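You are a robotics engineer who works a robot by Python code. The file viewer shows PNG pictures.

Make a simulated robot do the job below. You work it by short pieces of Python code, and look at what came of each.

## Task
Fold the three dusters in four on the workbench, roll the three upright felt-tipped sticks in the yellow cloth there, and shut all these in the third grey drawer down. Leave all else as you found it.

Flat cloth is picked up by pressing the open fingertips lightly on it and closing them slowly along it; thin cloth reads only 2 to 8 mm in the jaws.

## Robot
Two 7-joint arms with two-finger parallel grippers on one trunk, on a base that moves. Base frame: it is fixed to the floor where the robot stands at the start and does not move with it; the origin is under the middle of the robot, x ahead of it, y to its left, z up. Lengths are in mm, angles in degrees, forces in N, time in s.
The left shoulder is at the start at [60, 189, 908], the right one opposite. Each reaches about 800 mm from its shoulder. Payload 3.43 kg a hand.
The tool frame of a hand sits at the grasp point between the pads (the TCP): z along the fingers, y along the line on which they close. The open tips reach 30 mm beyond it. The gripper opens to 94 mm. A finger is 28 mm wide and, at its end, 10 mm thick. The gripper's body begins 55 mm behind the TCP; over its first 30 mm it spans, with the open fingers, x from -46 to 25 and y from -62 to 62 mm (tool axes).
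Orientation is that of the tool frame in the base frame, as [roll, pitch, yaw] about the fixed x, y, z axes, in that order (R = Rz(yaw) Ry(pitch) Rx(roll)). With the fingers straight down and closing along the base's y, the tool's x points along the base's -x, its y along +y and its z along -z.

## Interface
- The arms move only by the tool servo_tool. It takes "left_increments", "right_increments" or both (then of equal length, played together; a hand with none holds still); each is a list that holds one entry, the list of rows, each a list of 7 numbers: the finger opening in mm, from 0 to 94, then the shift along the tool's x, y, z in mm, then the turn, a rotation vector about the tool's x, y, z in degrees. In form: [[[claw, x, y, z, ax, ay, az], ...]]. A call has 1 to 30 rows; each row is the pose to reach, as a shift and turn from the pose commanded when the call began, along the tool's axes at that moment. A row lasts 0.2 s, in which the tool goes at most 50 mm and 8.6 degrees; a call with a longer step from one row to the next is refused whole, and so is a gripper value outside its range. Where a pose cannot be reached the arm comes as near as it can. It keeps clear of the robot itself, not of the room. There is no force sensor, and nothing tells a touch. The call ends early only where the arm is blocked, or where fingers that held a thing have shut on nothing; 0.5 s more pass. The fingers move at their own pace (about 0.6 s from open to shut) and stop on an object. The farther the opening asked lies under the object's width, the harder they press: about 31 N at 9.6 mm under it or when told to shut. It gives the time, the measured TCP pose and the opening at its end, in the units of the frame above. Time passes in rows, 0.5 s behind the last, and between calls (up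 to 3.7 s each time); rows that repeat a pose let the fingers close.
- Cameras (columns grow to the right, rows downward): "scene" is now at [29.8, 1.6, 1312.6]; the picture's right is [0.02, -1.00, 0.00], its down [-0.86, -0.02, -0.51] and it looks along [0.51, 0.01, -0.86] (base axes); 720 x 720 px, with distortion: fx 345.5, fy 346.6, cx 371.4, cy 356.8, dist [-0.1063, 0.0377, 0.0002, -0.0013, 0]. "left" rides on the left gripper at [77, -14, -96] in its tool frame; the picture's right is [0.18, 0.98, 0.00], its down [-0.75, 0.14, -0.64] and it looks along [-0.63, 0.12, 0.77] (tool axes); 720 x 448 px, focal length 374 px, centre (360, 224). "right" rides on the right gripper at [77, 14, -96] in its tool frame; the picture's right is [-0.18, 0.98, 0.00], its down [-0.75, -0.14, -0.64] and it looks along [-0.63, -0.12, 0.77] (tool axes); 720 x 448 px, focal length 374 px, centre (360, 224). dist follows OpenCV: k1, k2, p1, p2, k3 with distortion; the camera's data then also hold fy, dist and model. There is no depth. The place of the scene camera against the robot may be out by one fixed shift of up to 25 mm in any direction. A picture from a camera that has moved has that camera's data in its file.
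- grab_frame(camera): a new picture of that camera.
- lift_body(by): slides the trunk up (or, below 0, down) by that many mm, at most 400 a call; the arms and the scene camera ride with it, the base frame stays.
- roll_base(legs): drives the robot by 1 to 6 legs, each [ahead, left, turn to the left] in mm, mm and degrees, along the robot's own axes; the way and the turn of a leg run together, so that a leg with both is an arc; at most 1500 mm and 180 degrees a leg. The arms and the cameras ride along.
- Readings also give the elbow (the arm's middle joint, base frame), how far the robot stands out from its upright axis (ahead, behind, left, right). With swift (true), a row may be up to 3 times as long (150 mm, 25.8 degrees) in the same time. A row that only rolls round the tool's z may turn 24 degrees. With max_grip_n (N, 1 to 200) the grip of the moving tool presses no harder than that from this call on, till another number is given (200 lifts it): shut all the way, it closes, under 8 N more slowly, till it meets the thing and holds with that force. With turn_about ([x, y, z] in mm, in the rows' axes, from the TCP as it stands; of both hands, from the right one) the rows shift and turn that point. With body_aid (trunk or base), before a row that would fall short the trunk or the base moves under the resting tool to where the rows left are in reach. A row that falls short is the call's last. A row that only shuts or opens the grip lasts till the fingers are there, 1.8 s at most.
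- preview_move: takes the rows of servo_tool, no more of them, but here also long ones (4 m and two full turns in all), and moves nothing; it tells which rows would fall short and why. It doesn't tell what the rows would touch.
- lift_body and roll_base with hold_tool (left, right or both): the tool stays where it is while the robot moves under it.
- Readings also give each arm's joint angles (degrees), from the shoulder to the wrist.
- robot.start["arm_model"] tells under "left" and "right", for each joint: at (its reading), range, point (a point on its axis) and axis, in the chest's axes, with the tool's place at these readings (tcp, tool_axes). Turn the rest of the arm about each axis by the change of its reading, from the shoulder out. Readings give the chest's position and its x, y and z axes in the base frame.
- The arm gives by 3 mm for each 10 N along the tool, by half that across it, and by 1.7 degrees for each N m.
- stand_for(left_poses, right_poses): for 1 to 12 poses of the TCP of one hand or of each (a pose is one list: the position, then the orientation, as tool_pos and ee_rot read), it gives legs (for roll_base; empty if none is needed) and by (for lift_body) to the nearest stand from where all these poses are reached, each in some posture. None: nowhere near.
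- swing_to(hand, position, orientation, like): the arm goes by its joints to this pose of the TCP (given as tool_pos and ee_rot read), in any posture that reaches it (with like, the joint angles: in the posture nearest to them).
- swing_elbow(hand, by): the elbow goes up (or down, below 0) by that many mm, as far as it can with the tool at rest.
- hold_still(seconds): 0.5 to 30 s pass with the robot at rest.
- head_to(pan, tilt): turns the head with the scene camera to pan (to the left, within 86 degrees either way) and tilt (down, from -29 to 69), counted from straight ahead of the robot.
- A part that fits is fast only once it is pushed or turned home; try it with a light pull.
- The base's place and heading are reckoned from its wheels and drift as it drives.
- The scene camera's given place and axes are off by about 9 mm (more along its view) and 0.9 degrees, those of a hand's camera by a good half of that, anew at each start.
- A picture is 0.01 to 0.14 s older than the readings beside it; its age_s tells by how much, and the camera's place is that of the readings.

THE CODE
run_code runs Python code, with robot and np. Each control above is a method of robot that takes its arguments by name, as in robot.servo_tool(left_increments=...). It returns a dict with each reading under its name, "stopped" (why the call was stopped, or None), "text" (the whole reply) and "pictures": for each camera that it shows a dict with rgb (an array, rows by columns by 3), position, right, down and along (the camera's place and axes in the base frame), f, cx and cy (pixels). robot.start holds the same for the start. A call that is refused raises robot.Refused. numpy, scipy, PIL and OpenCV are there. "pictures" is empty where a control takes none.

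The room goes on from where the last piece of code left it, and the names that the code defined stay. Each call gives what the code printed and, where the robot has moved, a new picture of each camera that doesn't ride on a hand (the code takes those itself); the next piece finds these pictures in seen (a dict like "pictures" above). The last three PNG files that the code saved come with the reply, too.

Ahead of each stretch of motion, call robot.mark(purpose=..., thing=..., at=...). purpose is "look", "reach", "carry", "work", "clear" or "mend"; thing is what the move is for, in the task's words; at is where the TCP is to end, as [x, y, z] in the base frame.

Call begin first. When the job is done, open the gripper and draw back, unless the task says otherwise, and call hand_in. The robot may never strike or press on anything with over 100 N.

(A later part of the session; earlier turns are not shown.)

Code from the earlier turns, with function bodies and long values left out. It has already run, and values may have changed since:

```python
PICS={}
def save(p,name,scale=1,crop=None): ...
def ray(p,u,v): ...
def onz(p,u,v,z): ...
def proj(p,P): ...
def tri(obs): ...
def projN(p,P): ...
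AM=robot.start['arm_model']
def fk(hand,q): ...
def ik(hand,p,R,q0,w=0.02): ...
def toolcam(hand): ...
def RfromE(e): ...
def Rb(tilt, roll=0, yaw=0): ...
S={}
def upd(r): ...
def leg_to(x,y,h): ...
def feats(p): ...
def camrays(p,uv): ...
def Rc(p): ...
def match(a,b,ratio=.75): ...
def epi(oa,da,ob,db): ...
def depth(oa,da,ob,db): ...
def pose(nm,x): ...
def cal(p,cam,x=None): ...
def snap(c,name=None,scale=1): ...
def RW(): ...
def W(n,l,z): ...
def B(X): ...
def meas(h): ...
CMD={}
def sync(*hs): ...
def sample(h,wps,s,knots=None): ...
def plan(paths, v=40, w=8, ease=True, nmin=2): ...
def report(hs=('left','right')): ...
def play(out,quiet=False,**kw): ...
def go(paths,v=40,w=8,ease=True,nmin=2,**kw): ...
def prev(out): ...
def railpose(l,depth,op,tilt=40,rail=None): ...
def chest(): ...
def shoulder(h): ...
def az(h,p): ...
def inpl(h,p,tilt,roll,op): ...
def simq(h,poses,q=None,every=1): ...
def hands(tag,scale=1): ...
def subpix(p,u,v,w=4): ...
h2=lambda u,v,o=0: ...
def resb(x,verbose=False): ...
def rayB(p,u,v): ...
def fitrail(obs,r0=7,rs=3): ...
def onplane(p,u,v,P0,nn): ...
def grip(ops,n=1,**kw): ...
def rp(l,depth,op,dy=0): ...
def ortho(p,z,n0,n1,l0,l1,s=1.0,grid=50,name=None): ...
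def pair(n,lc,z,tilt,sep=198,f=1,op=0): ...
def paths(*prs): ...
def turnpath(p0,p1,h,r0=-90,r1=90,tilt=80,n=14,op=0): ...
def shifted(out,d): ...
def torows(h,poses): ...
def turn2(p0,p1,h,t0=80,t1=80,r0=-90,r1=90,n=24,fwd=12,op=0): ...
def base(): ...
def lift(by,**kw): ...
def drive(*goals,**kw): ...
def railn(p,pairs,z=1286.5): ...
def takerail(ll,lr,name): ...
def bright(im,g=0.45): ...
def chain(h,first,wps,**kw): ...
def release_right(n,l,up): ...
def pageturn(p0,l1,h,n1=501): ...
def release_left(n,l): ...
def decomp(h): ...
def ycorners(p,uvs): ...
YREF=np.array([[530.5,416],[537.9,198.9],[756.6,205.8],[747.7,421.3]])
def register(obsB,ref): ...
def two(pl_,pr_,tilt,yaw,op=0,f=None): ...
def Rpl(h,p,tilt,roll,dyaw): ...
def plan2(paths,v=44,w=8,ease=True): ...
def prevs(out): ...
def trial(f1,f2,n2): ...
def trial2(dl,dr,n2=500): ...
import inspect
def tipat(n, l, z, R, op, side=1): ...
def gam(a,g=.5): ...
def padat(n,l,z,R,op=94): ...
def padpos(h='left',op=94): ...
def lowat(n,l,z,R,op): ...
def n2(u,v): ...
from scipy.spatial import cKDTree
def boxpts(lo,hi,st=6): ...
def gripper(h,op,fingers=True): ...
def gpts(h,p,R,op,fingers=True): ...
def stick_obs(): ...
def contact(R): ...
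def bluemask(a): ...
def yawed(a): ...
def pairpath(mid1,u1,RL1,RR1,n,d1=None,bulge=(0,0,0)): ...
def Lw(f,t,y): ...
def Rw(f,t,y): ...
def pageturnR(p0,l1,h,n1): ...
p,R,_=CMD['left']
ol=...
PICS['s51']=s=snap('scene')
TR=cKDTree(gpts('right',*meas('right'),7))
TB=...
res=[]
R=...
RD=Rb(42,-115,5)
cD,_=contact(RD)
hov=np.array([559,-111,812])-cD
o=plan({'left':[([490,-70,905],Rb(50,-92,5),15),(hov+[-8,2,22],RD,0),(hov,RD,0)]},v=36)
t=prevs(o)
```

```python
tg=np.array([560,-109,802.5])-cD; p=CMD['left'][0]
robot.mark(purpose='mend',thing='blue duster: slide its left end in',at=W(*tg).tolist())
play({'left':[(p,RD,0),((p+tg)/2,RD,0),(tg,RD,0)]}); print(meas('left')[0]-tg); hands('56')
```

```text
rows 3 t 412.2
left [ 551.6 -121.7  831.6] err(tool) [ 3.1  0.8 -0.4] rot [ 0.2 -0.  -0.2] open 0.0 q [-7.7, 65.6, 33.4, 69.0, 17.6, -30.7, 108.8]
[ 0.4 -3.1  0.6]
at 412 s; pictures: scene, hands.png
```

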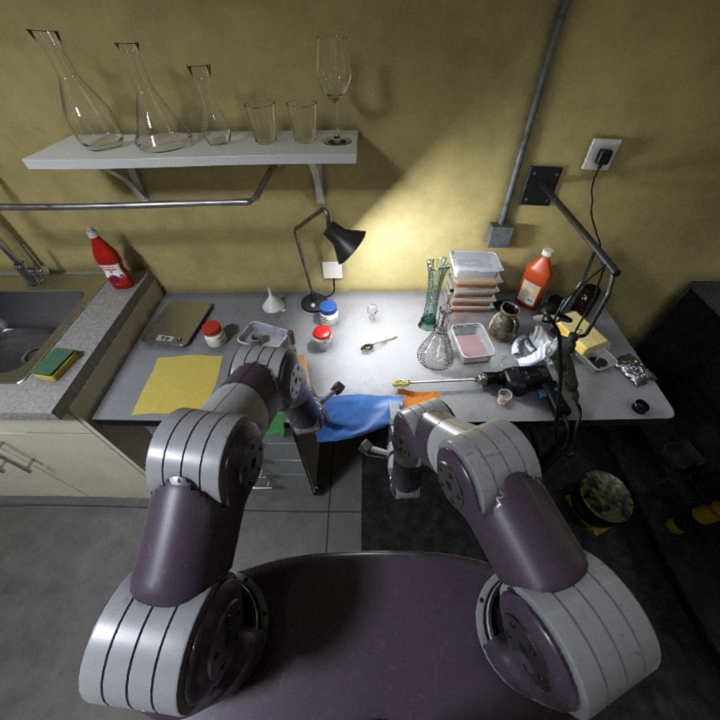

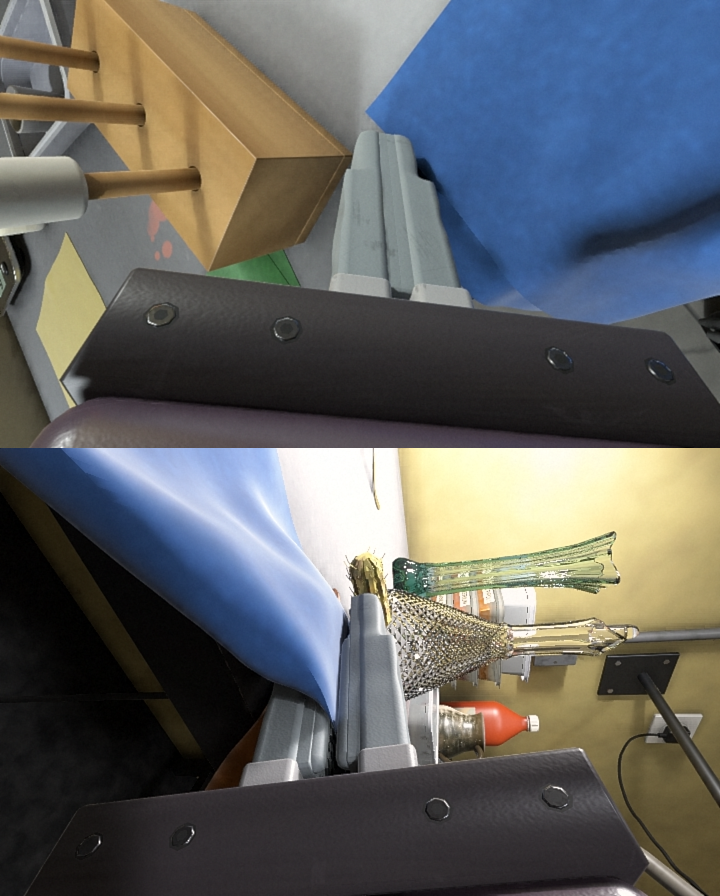

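```python
print(CMD['left'][0],meas('left')[0])
wp=[(np.array([561,-113,801.5])-cD,RD,0),(np.array([566,-125,801.5])-cD,RD,0),(np.array([590,-128,801.5])-cD,RD,0)]
o=plan({'left':wp},v=6,ease=False); t=prevs(o); print(t)
if 'every row' in t:
    robot.mark(purpose='mend',thing='blue duster: slide its left end in',at=W(*wp[-1][0]).tolist())
    play(o); print(meas('left')[0]-wp[-1][0]); hands('57'); PICS['s52']=s=snap('scene'); ortho(s,803,430,680,-420,-20,s=3,name='o2'); ortho(PICS['l57'],801,490,660,-250,-50,s=4,grid=20,name='o')
```

```text
[ 551.2 -118.6  831. ] [ 551.6 -121.7  831.6]
every row is in reach
rows 7 t 414.1
left [ 580.3 -140.8  831.3] err(tool) [ 2.8  1.3 -1.8] rot [ 0.2 -0.1 -0.1] open 0.0 q [-9.8, 70.3, 28.1, 63.6, 24.6, -25.4, 103.1]
[-0.9 -3.2  1.3]
at 414 s; pictures: scene, hands.png, o2.png, o.png
```

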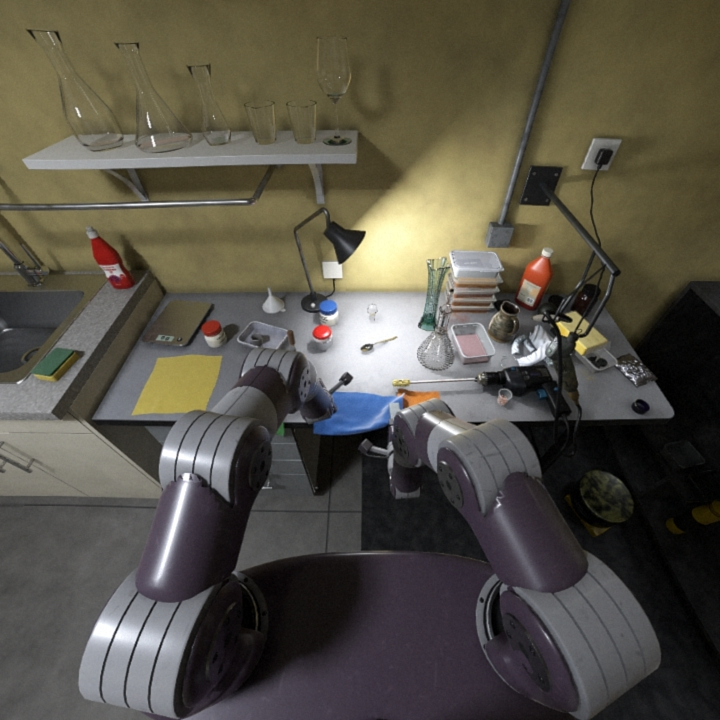

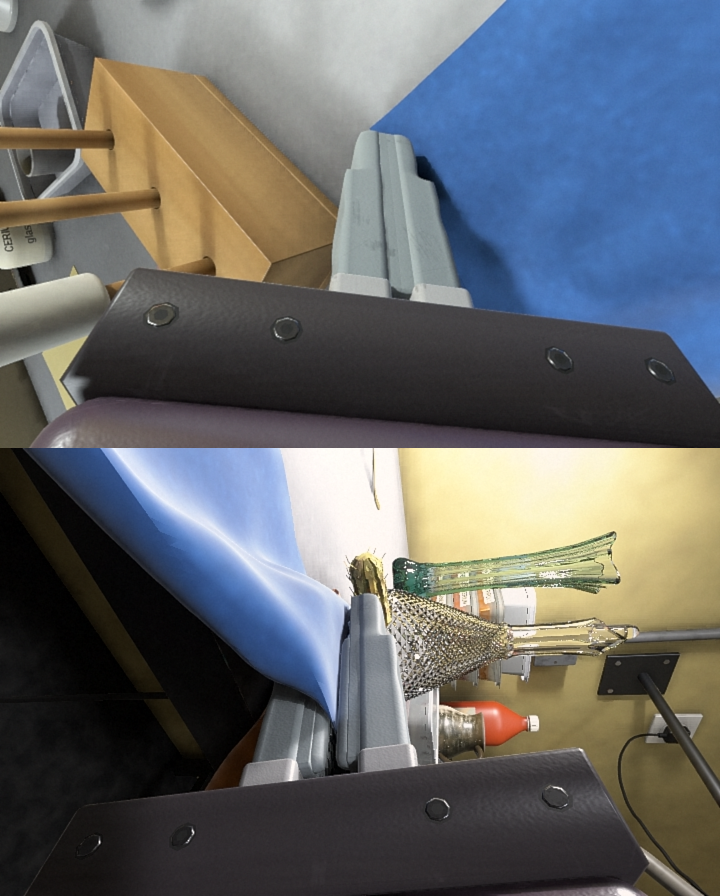

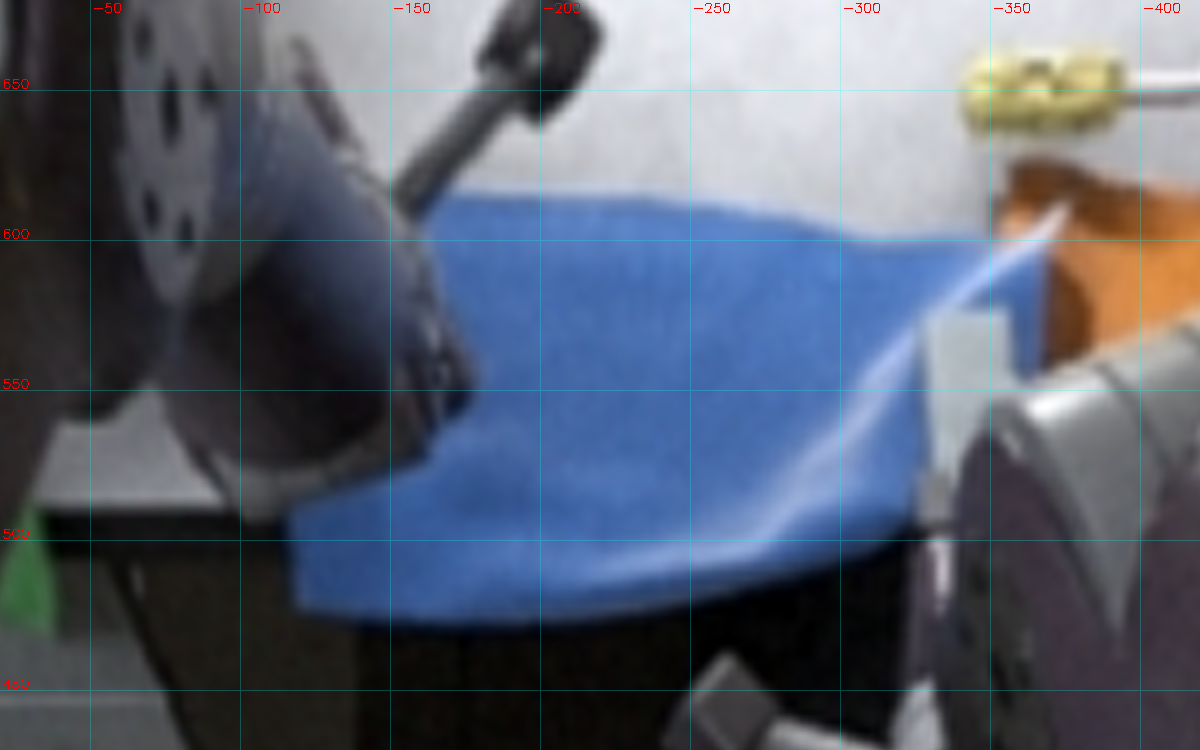

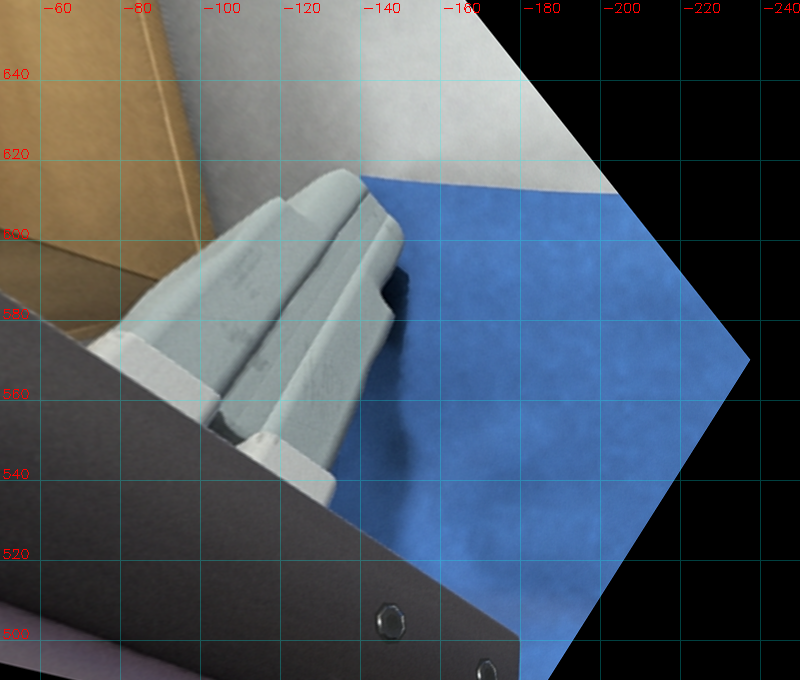

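```python
p=CMD['left'][0]
wl=[(p+[-3,-2,16],RD,0),([500,-120,900],Rb(48,-100,5),20),([420,-30,935],Rb(56,-75,5),40),([385,20,935],Rb(60,-60,5),50)]
o=plan({'left':wl},v=40); t=prevs(o); print(t,[round(TB.query(gpts('left',*x))[0].min()) for x in o['left']])
if 'every row' in t:
    robot.mark(purpose='clear',thing='blue duster',at=W(*wl[-1][0]).tolist())
    play(o); PICS['s53']=s=snap('scene'); ortho(s,803,430,680,-420,-20,s=3,name='o2')
```

```text
every row is in reach [13, 13, 26, 51, 69, 87, 106, 126, 145, 161, 169]
rows 11 t 417.3
left [384.4  17.  934.2] err(tool) [ 3.1 -0.5 -0.4] rot [ 0.1 -0.1  0. ] open 50.8 q [25.4, 40.4, 57.1, 102.6, -17.9, -79.3, 52.3]
at 417 s; pictures: scene, o2.png
```

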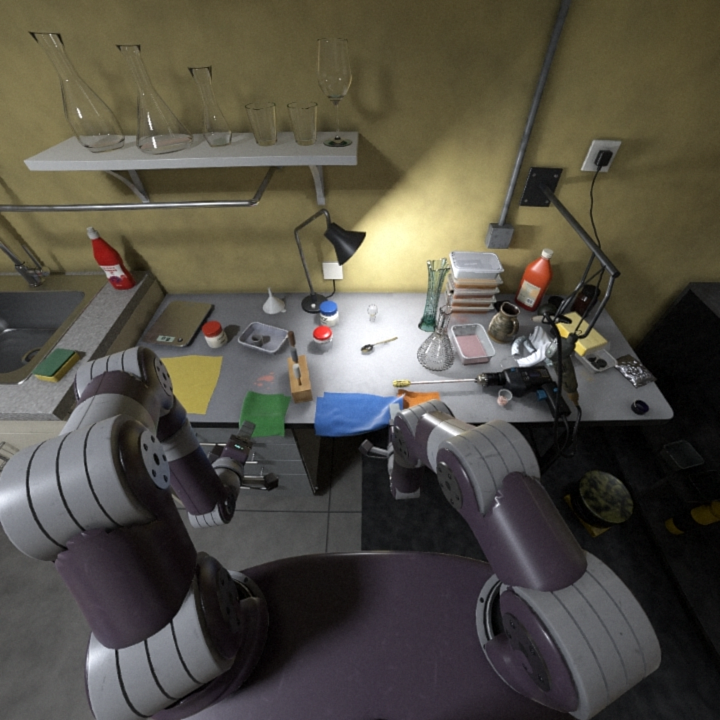

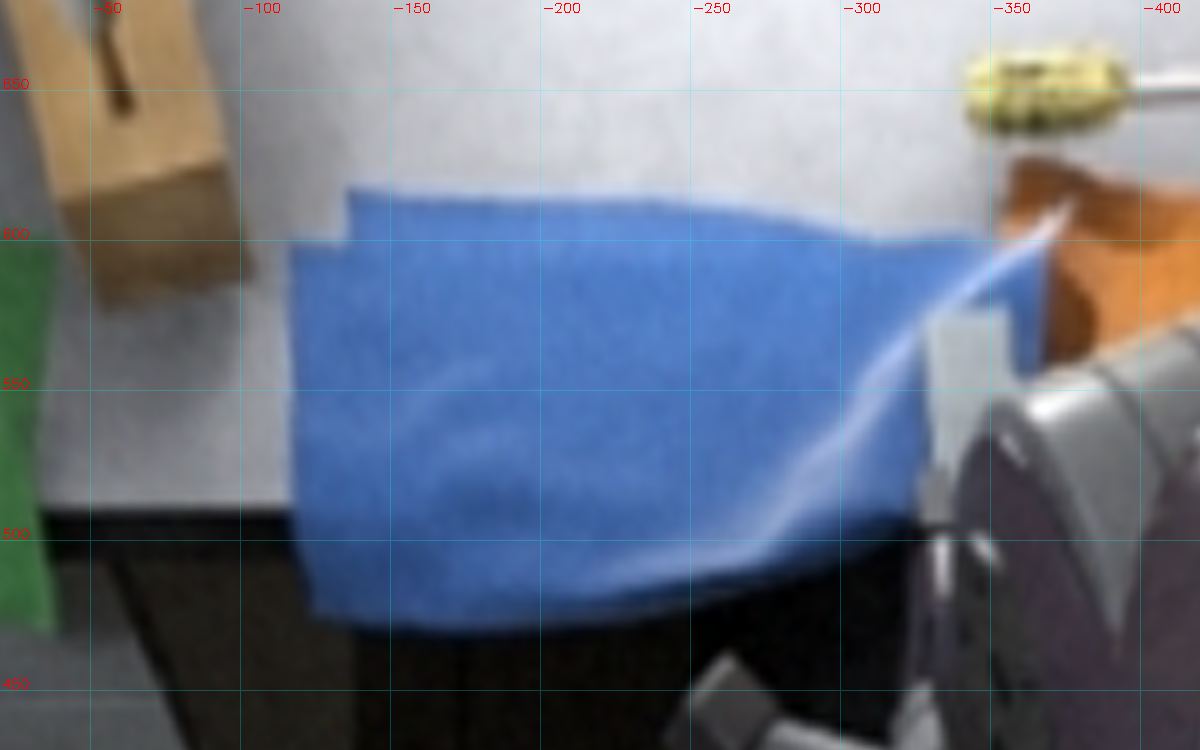

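```python
orr=pageturnR(CMD['right'][0],-142,62,517); t=prevs({'right':orr}); print(t)
if 'every row' in t:
    robot.mark(purpose='work',thing='blue duster: second fold',at=W(*orr[-1][0]).tolist())
    play({'right':orr}); hands('58'); PICS['s54']=s=snap('scene'); ortho(s,806,430,680,-420,-20,s=3,name='o2')
```

```text
every row is in reach
rows 25 t 423.3
right [ 516.9 -143.3  835.9] err(tool) [1.3 2.1 0.3] rot [-0.  -0.2  0.2] open 6.8 q [-48.1, 102.1, 7.7, 48.5, 53.4, -65.3, -106.8]
at 423 s; pictures: scene, hands.png, o2.png
```

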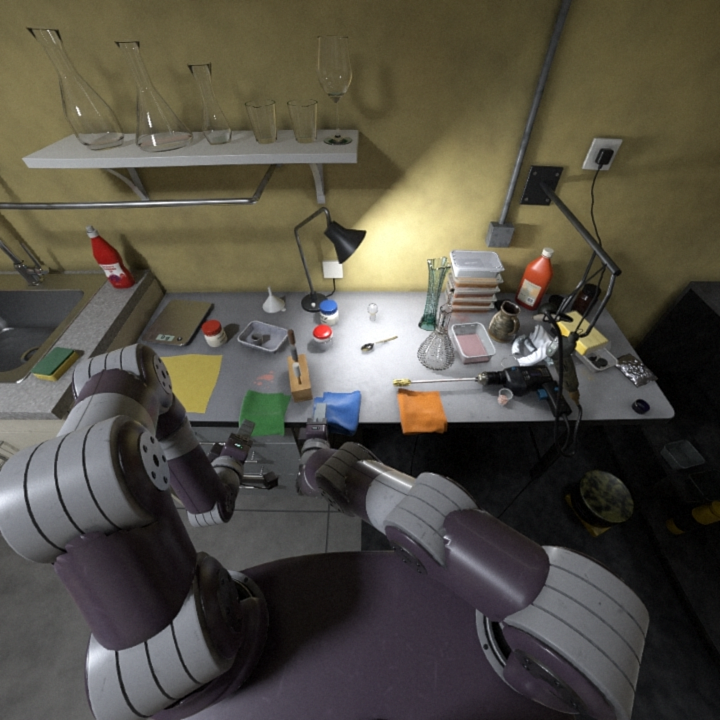

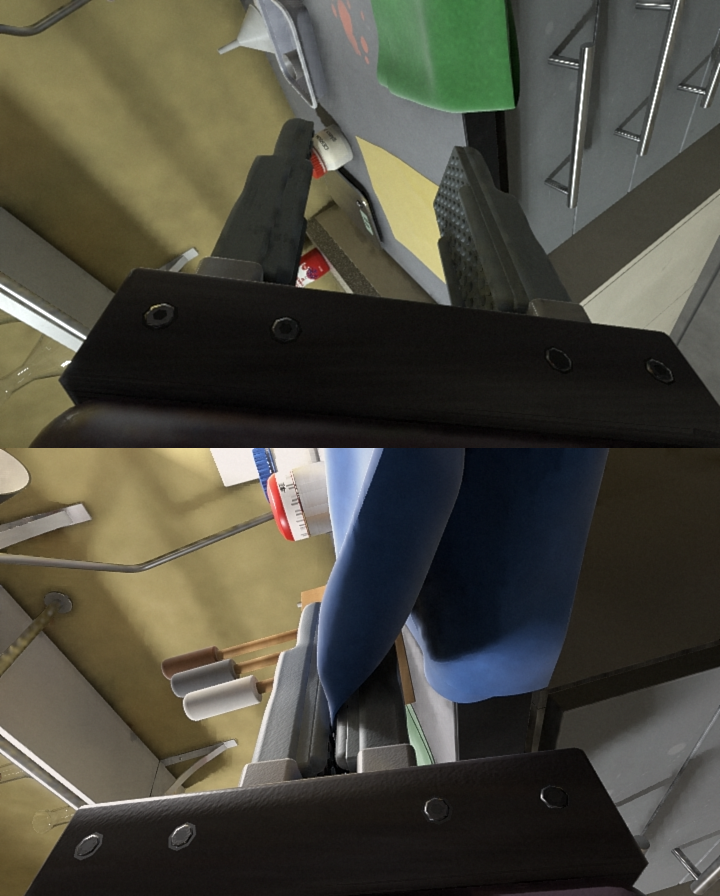

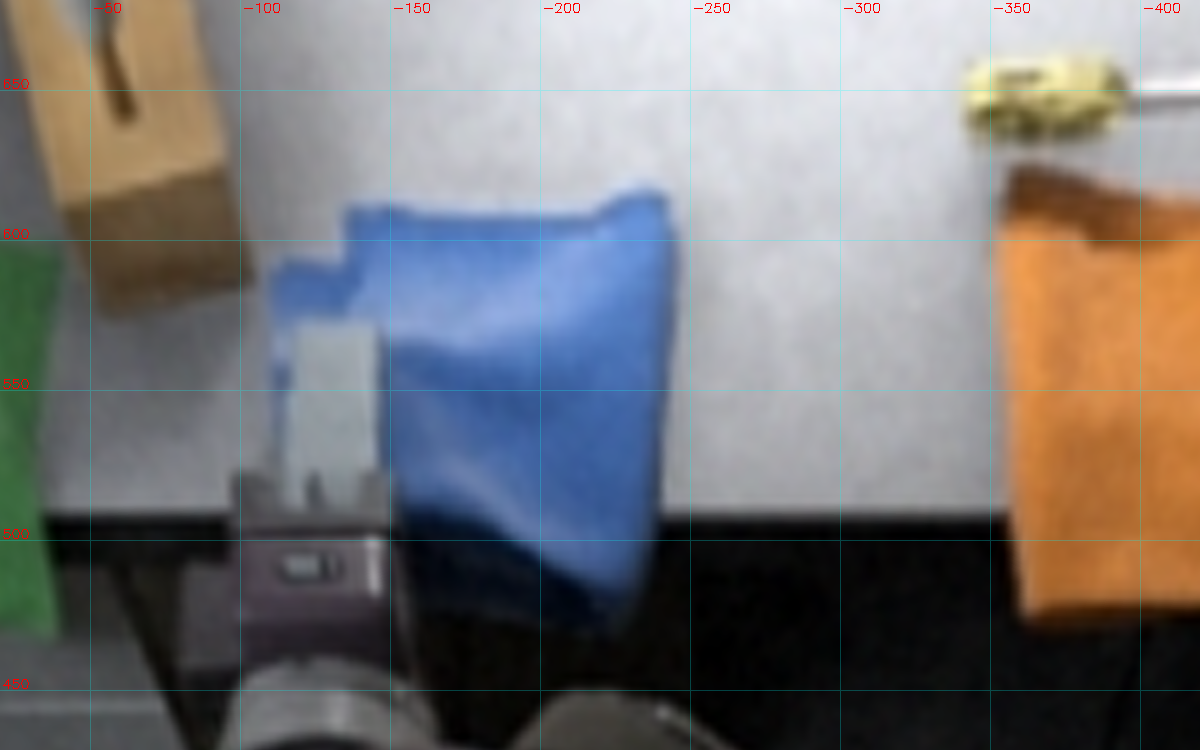

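```python
n,l,_=CMD['right'][0]
orr=[(np.array([n+1,l,838.]),Rb(79,-88),0),(np.array([n+2,l,839.]),Rb(79,-84),20)]
orr=chain('right',orr,[([n+2,l+1,846],Rb(78,-38),24),([n,l+31,858],Rb(76,-25),26),([n-45,l+28,900],Rb(74,-15,8),34)],v=14,ease=False)
t=prevs({'right':orr}); print(t,[round(TB.query(gpts('right',*x))[0].min()) for x in orr])
TL=cKDTree(gpts('left',*meas('left'),50)); print([round(TL.query(gpts('right',*x))[0].min()) for x in orr])
```

```text
every row is in reach [41, 40, 41, 41, 40, 39, 38, 37, 34, 31, 32, 40, 52, 67, 84]
[32, 32, 32, 34, 38, 41, 42, 39, 30, 21, 15, 7, 3, 1, 2]
at 423 s; pictures: scene
```

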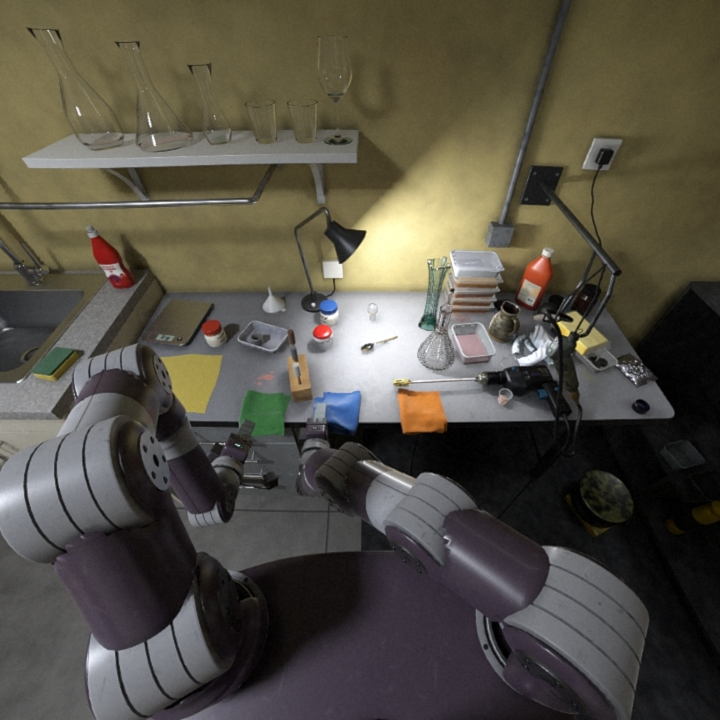

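```python
orr2=chain('right',orr,[([420,-250,935],Rb(76,-5,5),44),([368,-505,940],Rb(78,0,-10),46)],v=46)
ol=plan({'left':[([372,30,1090],Rb(55,-50,8),50)]},v=22)['left']; ol+=[ol[-1]]*(len(orr2)-len(ol))
t=prevs({'left':ol,'right':orr2}); print(len(ol),t)
print([round(cKDTree(gpts('left',*x)).query(gpts('right',*y))[0].min()) for x,y in zip(ol,orr2)])
print(gpts('left',*ol[-1]).min(0),gpts('right',*orr2[-1]).min(0),gpts('right',*orr2[-1]).max(0))
if 'every row' in t:
    robot.mark(purpose='clear',thing='blue duster',at=W(*orr2[-1][0]).tolist())
    play({'left':ol,'right':orr2}); PICS['s55']=s=snap('scene'); ortho(s,808,430,680,-520,120,s=2.2,name='o2'); hands('59')
```

```text
26 every row is in reach
[39, 50, 64, 80, 96, 113, 131, 149, 154, 148, 141, 132, 121, 107, 94, 95, 105, 128, 155, 182, 212, 245, 281, 319, 350, 365]
[ 172.2  -84.5 1043.5] [ 157.2 -558.4  861.3] [ 405.5 -422.  1028.5]
rows 26 t 429.0
left [ 370.8   27.6 1089.5] err(tool) [ 2.5 -0.4 -1. ] rot [ 0.  -0.2  0. ] open 50.8 q [26.0, 4.0, 42.4, 131.7, -18.1, -53.6, 49.9]
right [ 367.3 -507.2  938.9] err(tool) [ 1.1 -2.2 -0.1] rot [ 0.1 -0.1  0. ] open 46.0 q [4.3, 52.2, 65.9, 93.3, 6.1, -109.4, 3.8]
at 429 s; pictures: scene, o2.png, hands.png
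```

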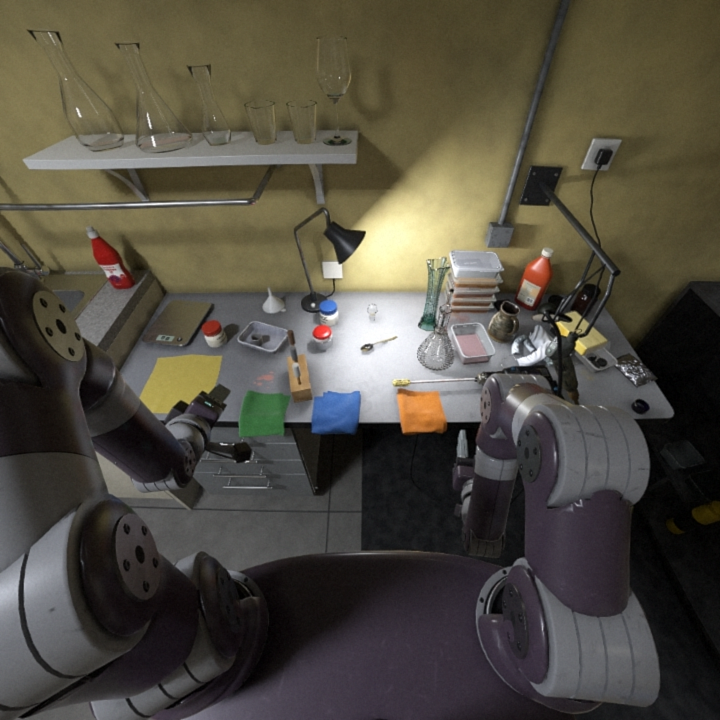

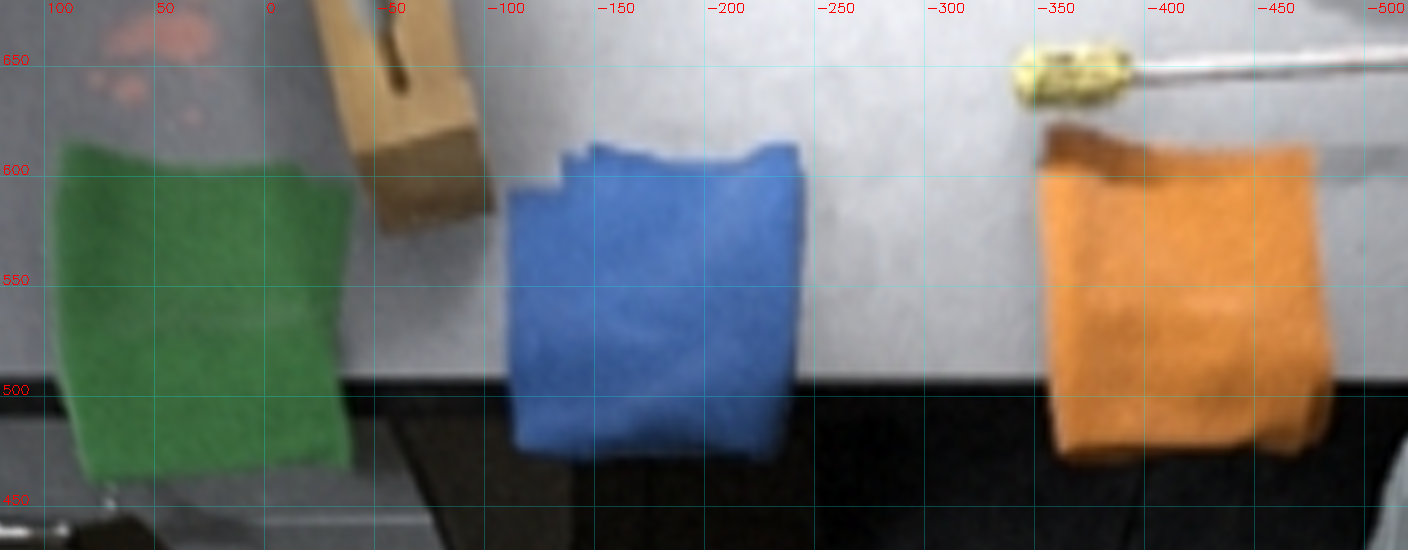

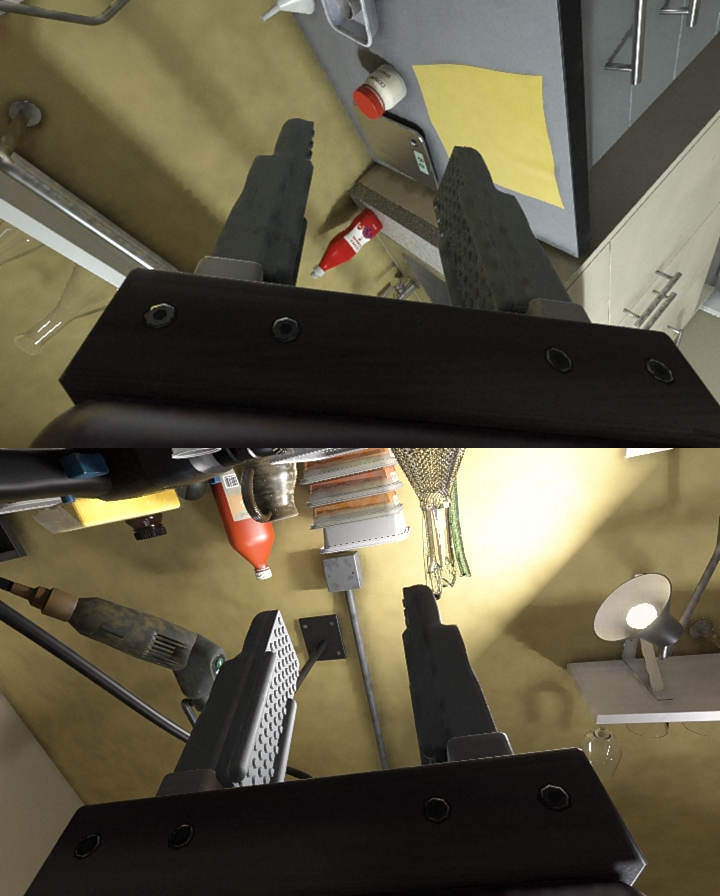

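```python
def T(*obs):
    X,r=tri([(PICS[k],u,v) for k,u,v in obs]); return np.round(B(X),1),np.round(r.max(),1)
H={}
H['white']=T(('r49',144,109),('r50',90,176.5),('l55',214,179),('l56',198,179),('l57',211,266))
H['grey']=T(('r49',147,77.5),('r50',98,126),('l55',160,118),('l56',141,114),('l57',156,198))
H['brown']=T(('r49',151,52),('r50',104,85),('l55',115,66),('l56',97,61),('l57',110,139))
print('holes',H)
for nm,obs in {'white':[('l28',127,219),('l35',162,178),('l36',181,166),('l54',156,169),('r58',184,260),('s55',290.5,351)],'grey':[('l28',112,194),('l35',145,153),('l36',162,144),('l54',143,150),('r58',170,238)],'brown':[('l28',103,177),('l35',131,133),('l36',147,127),('l54',133,136),('r58',161,220),('s55',290.5,331)]}.items():
    h=H[nm][0]
    print(nm,'top',[np.round(onplane(PICS[k],u,v,h,np.append((h-B(PICS[k]['position']))[:2],0))) for k,u,v in obs[:5]])
for nm,obs in {'white':[('l28',223,219),('l36',258,169),('l54',228,171)],'grey':[('l28',196,195),('l36',231,145),('l54',209,152)],'brown':[('l28',175,177),('l36',208,128),('l54',192,138)]}.items():
    h=H[nm][0]
    print(nm,'headbot',[np.round(onplane(PICS[k],u,v,h,np.append((h-B(PICS[k]['position']))[:2],0))) for k,u,v in obs])
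print({k:S[k] for k in S if 'stand' in k or 'out' in k or 'trunk' in k or 'body' in k}); print(list(S))
print(AM['right']['point'],AM['right']['tcp'])
save(PICS['l54'],'c',4,(120,100,320,240))
```

```text
holes {'white': (array([596.5, -85.2, 859.9]), np.float64(2.2)), 'grey': (array([632.7, -78.4, 862.2]), np.float64(3.4)), 'brown': (array([668.1, -71.6, 863.4]), np.float64(4.1))}
white top [array([593., -80., 935.]), array([593., -79., 935.]), array([593., -79., 935.]), array([593., -78., 934.]), array([596., -85., 935.])]
grey top [array([629., -72., 954.]), array([629., -72., 954.]), array([629., -72., 954.]), array([629., -71., 953.]), array([632., -78., 955.])]
brown top [array([664., -64., 972.]), array([665., -65., 972.]), array([664., -64., 973.]), array([664., -63., 972.]), array([668., -72., 972.])]
white headbot [array([594., -81., 890.]), array([593., -80., 892.]), array([594., -80., 890.])]
grey headbot [array([630., -73., 910.]), array([630., -74., 911.]), array([630., -73., 909.])]
brown headbot [array([665., -66., 929.]), array([666., -67., 931.]), array([665., -66., 929.])]
{'trunk travel left (down, up)': [-807.0, 183.0], 'stands out': [450.0, 260.0, 350.0, 260.0], "left joints allow a turn about the tool's z of": [230.0, -120.0], "right joints allow a turn about the tool's z of": [160.0, -170.0], 'right hand out of reach, approached as far as the arm can': 'row 1'}
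['stopped', 'time', 'left_tool_pos', 'left_ee_rot', 'left_opening', 'left_joint angles', 'left_elbow', 'right_tool_pos', 'right_ee_rot', 'right_opening', 'right_joint angles', 'right_elbow', 'trunk travel left (down, up)', 'robot x, y, heading', 'stands out', 'chest position', 'chest axes', 'head pan, tilt', "left joints allow a turn about the tool's z of", "right joints allow a turn about the tool's z of", 'right hand out of reach, approached as far as the arm can']
[[58.2, -188.9, -99.5], [58.0, -188.9, 0.5], [164.8, -203.4, 117.0], [325.8, -225.4, 117.6], [354.5, -229.2, 29.0], [342.7, -227.6, -154.6], [343.0, -227.6, -224.6]] [343.7, -227.6, -359.6]
at 429 s; pictures: c.png
```

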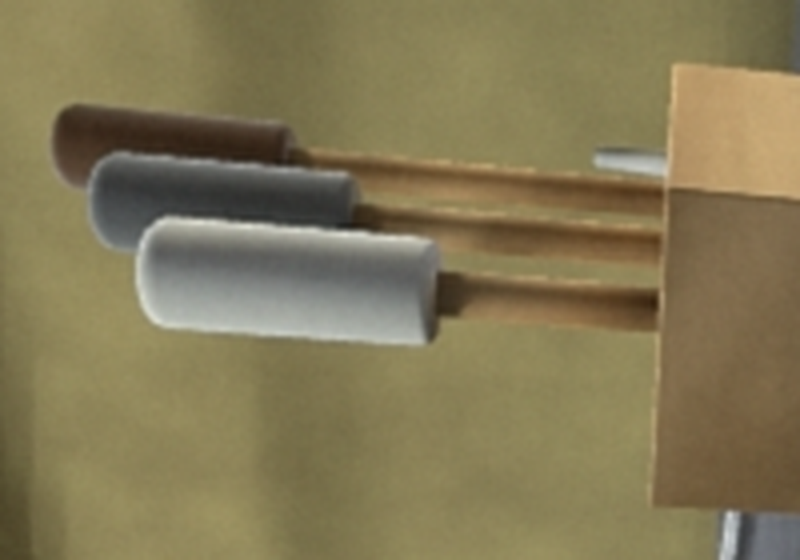

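```python
robot.mark(purpose='reach',thing='the three felt-tipped sticks',at=W(508,87,940).tolist())
drive((110,310,0))
PICS['s56']=s=snap('scene'); print(chest()); print(YREF)
im=s['rgb'].copy()
for q in YREF: print(np.round(2*proj(s,W(q[0],q[1],807))))
save(s,'c',2); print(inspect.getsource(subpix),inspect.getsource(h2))
```

```text
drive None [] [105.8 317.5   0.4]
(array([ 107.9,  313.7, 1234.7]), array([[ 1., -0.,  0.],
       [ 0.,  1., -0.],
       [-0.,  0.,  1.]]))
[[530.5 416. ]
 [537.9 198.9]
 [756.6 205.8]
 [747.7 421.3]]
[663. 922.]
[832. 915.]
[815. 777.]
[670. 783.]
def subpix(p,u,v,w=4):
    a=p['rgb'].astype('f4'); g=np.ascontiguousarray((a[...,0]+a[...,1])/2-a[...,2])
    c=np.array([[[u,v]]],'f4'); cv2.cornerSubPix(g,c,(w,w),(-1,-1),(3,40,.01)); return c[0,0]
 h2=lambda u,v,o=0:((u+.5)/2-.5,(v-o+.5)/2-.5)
at 432 s; pictures: scene, c.png
```

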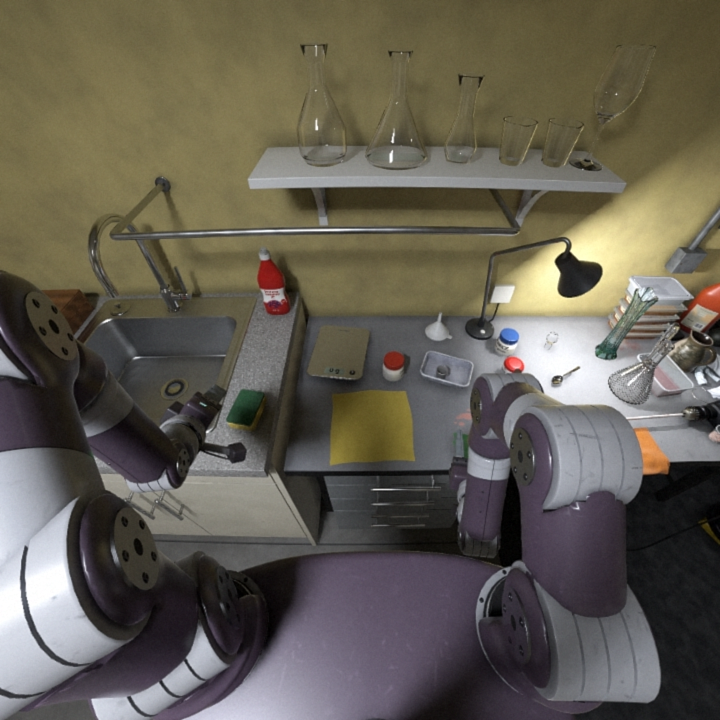

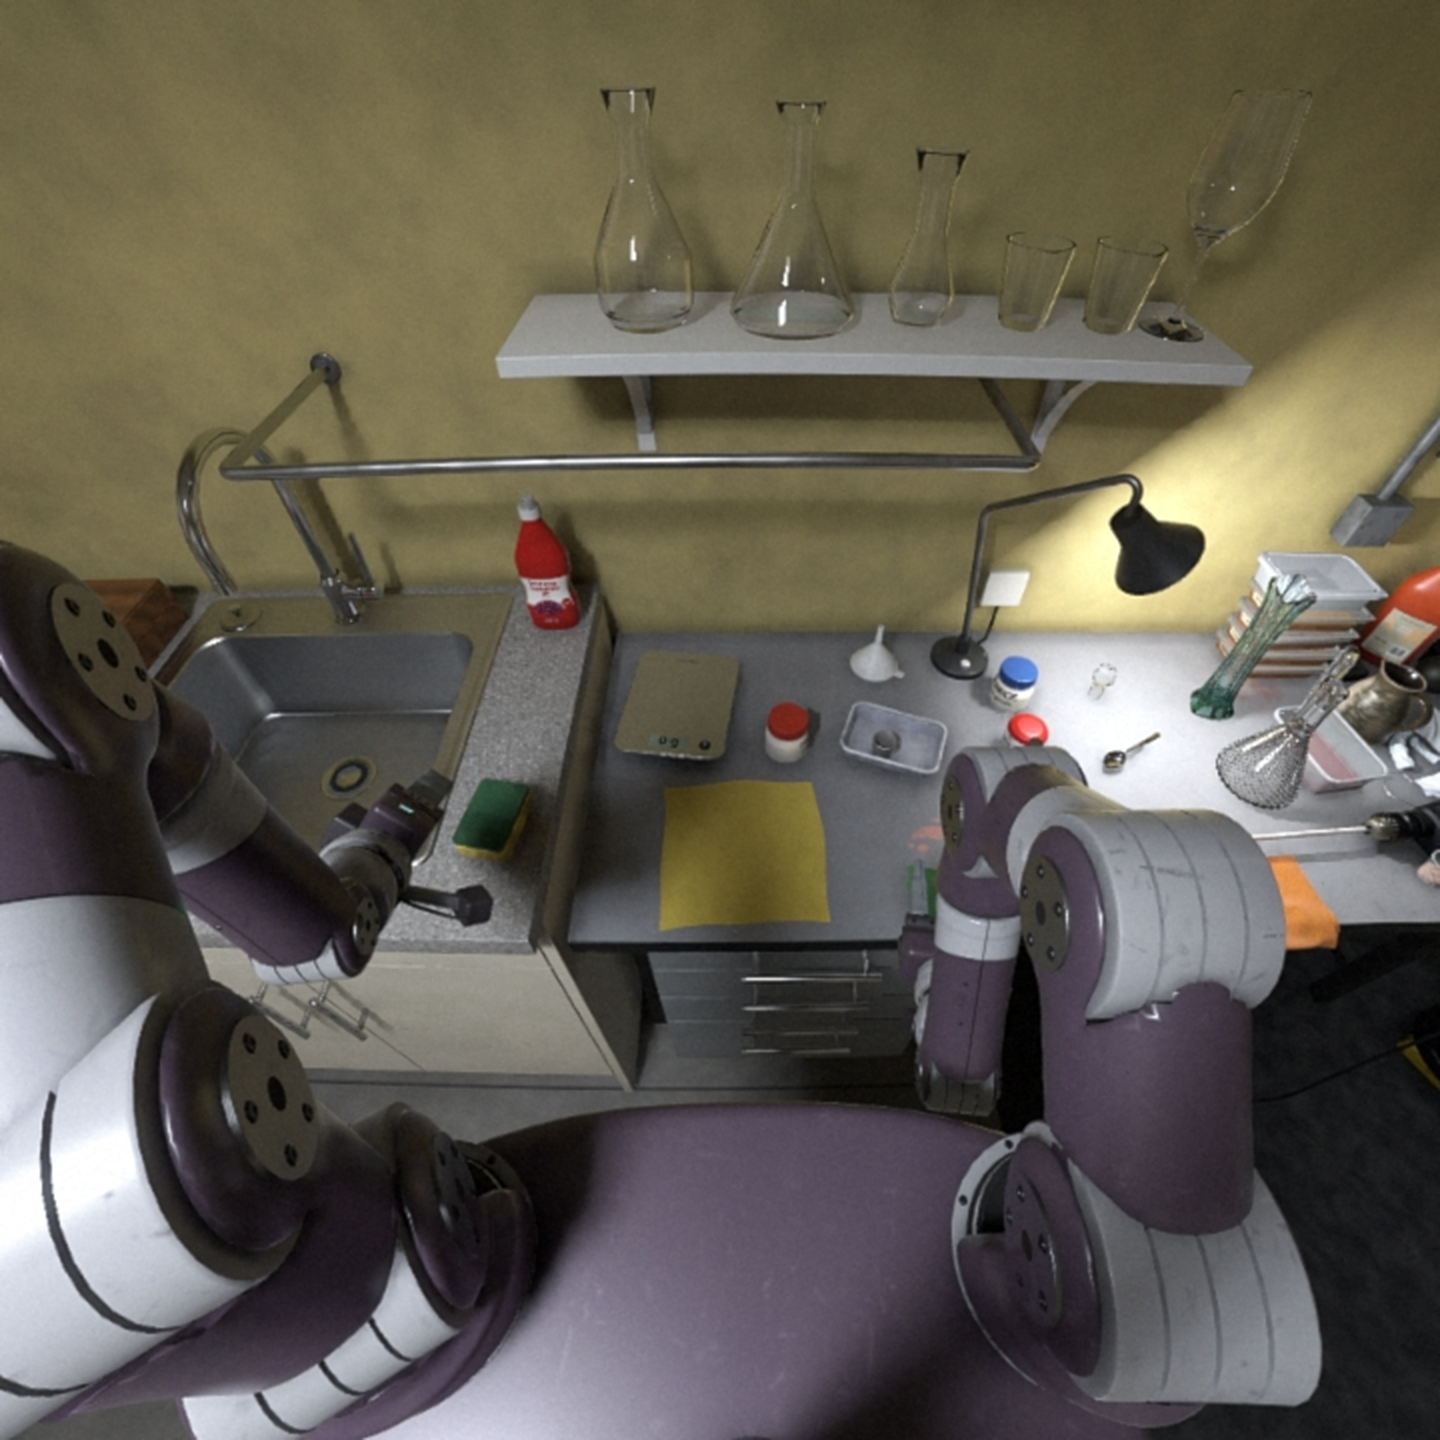

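```python
obs=ycorners(s,[(661,929),(830,921),(812,783),(665,787)]); print(np.round(obs,1))
register(obs,YREF)
RS=Rb(75,0,-14)
def gstick(n,l,z,R,d=21): return np.array([n,l,z],float)-d*R[:,2]
pre=gstick(596,-82,914,RS,21+55)
o=plan({'right':[(pre,RS,40)]},v=40); print(prevs(o),pre); _=simq('right',o['right'],every=10)
print(gpts('right',pre,RS,40).min(0))
```

```text
[[519.8 420.4 807. ]
 [530.7 203.7 807. ]
 [749.4 213.6 807. ]
 [739.3 429.6 807. ]]
REG [-20.5  -0.5  13.7] res 1.5627721544242377 base [114.2 318.2  -0.4]
every row is in reach [524.8 -64.2 933.7]
right 0 [511.  72. 937.] [   6   52   65   94    5 -108    3] 0.0
right 5 [525. -64. 934.] [ 41  51  57  90 -27 -91  -8] 0.0
[ 313.7 -114.4  860.2]
at 432 s; pictures: scene
```

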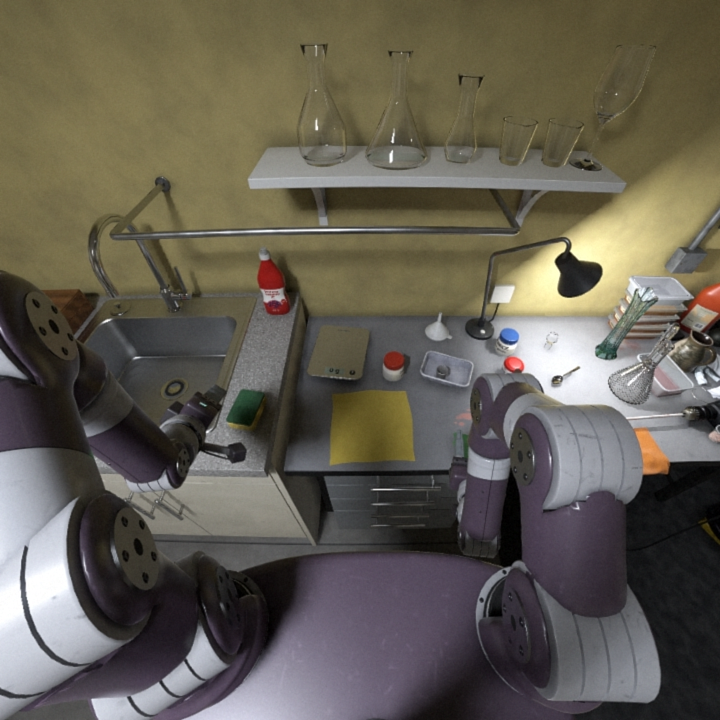

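```python
PICS['r60']=snap('right')
robot.mark(purpose='reach',thing='white felt-tipped stick',at=W(*pre).tolist())
play(o,max_grip_n=12); PICS['r61']=snap('right'); PICS['s57']=snap('scene')
save(np.vstack([gam(PICS['r60']['rgb'],.7),gam(PICS['r61']['rgb'],.7)]),'hands',1.6)
for q in [(596,-84,935),(632,-77,954),(668,-70,972),(596,-84,891)]: print(np.round(proj(PICS['r60'],W(*q))),np.round(proj(PICS['r61'],W(*q))),np.round(proj(PICS['s57'],W(*q))))
```

```text
rows 6 t 435.0
right [525.8 -62.3 934.9] err(tool) [-1.3  2.2  0.2] rot [ 0.  -0.  -0.3] open 40.0 q [41.2, 47.7, 61.2, 87.9, -26.5, -90.0, -7.9]
[131. 168.] [348. 162.] [532. 411.]
[185. 173.] [382. 172.] [528. 395.]
[226. 175.] [407. 178.] [523. 378.]
[ 96. 100.] [330.  72.] [526. 421.]
at 435 s; pictures: scene, hands.png
```

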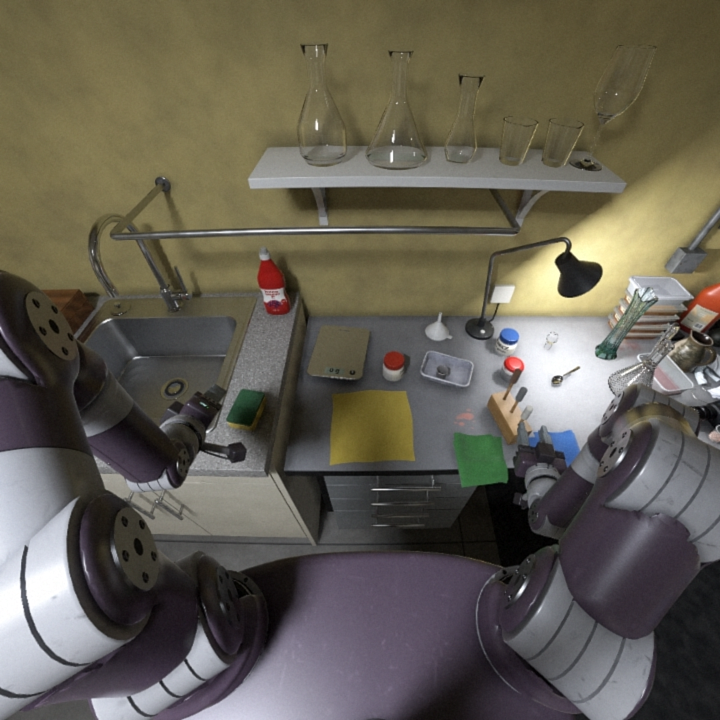

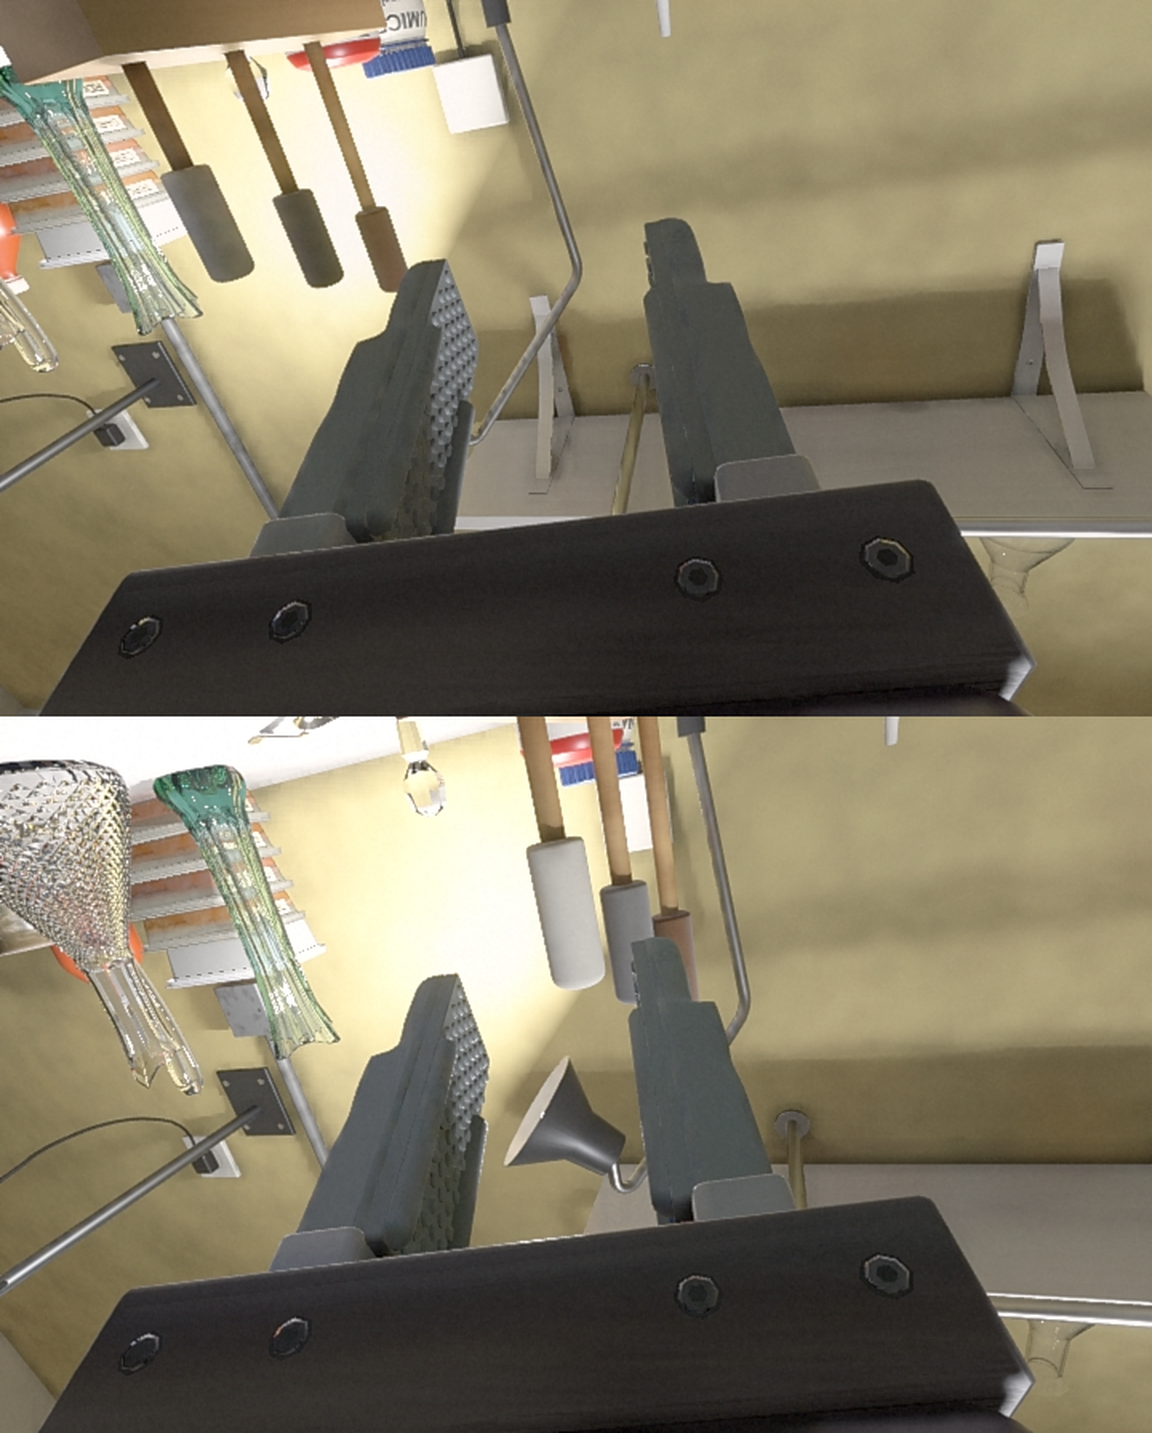

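```python
k=1/1.6
HB={}
for nm,a_,b_ in [('white',(183,173),(554,127)),('grey',(291,195),(623,168)),('brown',(371,213),(671,197)),('wtop',(232,270),(579,260))]:
    HB[nm]=T(('r60',a_[0]*k,a_[1]*k),('r61',b_[0]*k,b_[1]*k)); print(nm,HB[nm])
h=HB['white'][0]; print('hole',np.round(onplane(PICS['r60'],135*k,63*k,h,np.append((h-B(PICS['r60']['position']))[:2],0))))
p,R=meas('right'); r_=PICS['r61']
# finger tips as the camera sees them
for uv in [(458*k,(975-717)*k),(633*k,(941-717)*k)]:
    X=onplane(r_,*uv,p+R@[14,0,0],R[:,0]); print(np.round(R.T@(X-p),1))
```

```text
white (array([599.5, -77.8, 896.8]), np.float64(1.0))
grey (array([640.6, -68.5, 917.7]), np.float64(1.1))
brown (array([681.4, -58.9, 939.4]), np.float64(1.6))
wtop (array([600.4, -77.9, 937.6]), np.float64(0.3))
hole [601. -77. 860.]
[ 14.  -19.7  22.9]
[14.  21.  24.4]
at 435 s; pictures: none, as the robot has not moved
```

```python
g=gstick(599,-79.5,916,RS,19)
robot.mark(purpose='reach',thing='white felt-tipped stick',at=W(*g).tolist())
go({'right':[(g,RS,36)]},v=20); PICS['r62']=r_=snap('right')
im=gam(r_['rgb'],.7).copy(); save(im,'c',3,(200,0,520,300))
```

```text
rows 5 t 436.5
right [582.2 -72.6 922. ] err(tool) [-1.1  2.6  0.1] rot [ 0.  -0.  -0.2] open 36.8 q [34.7, 52.8, 55.3, 80.0, -20.5, -82.7, -3.1]
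at 437 s; pictures: scene, c.png
```

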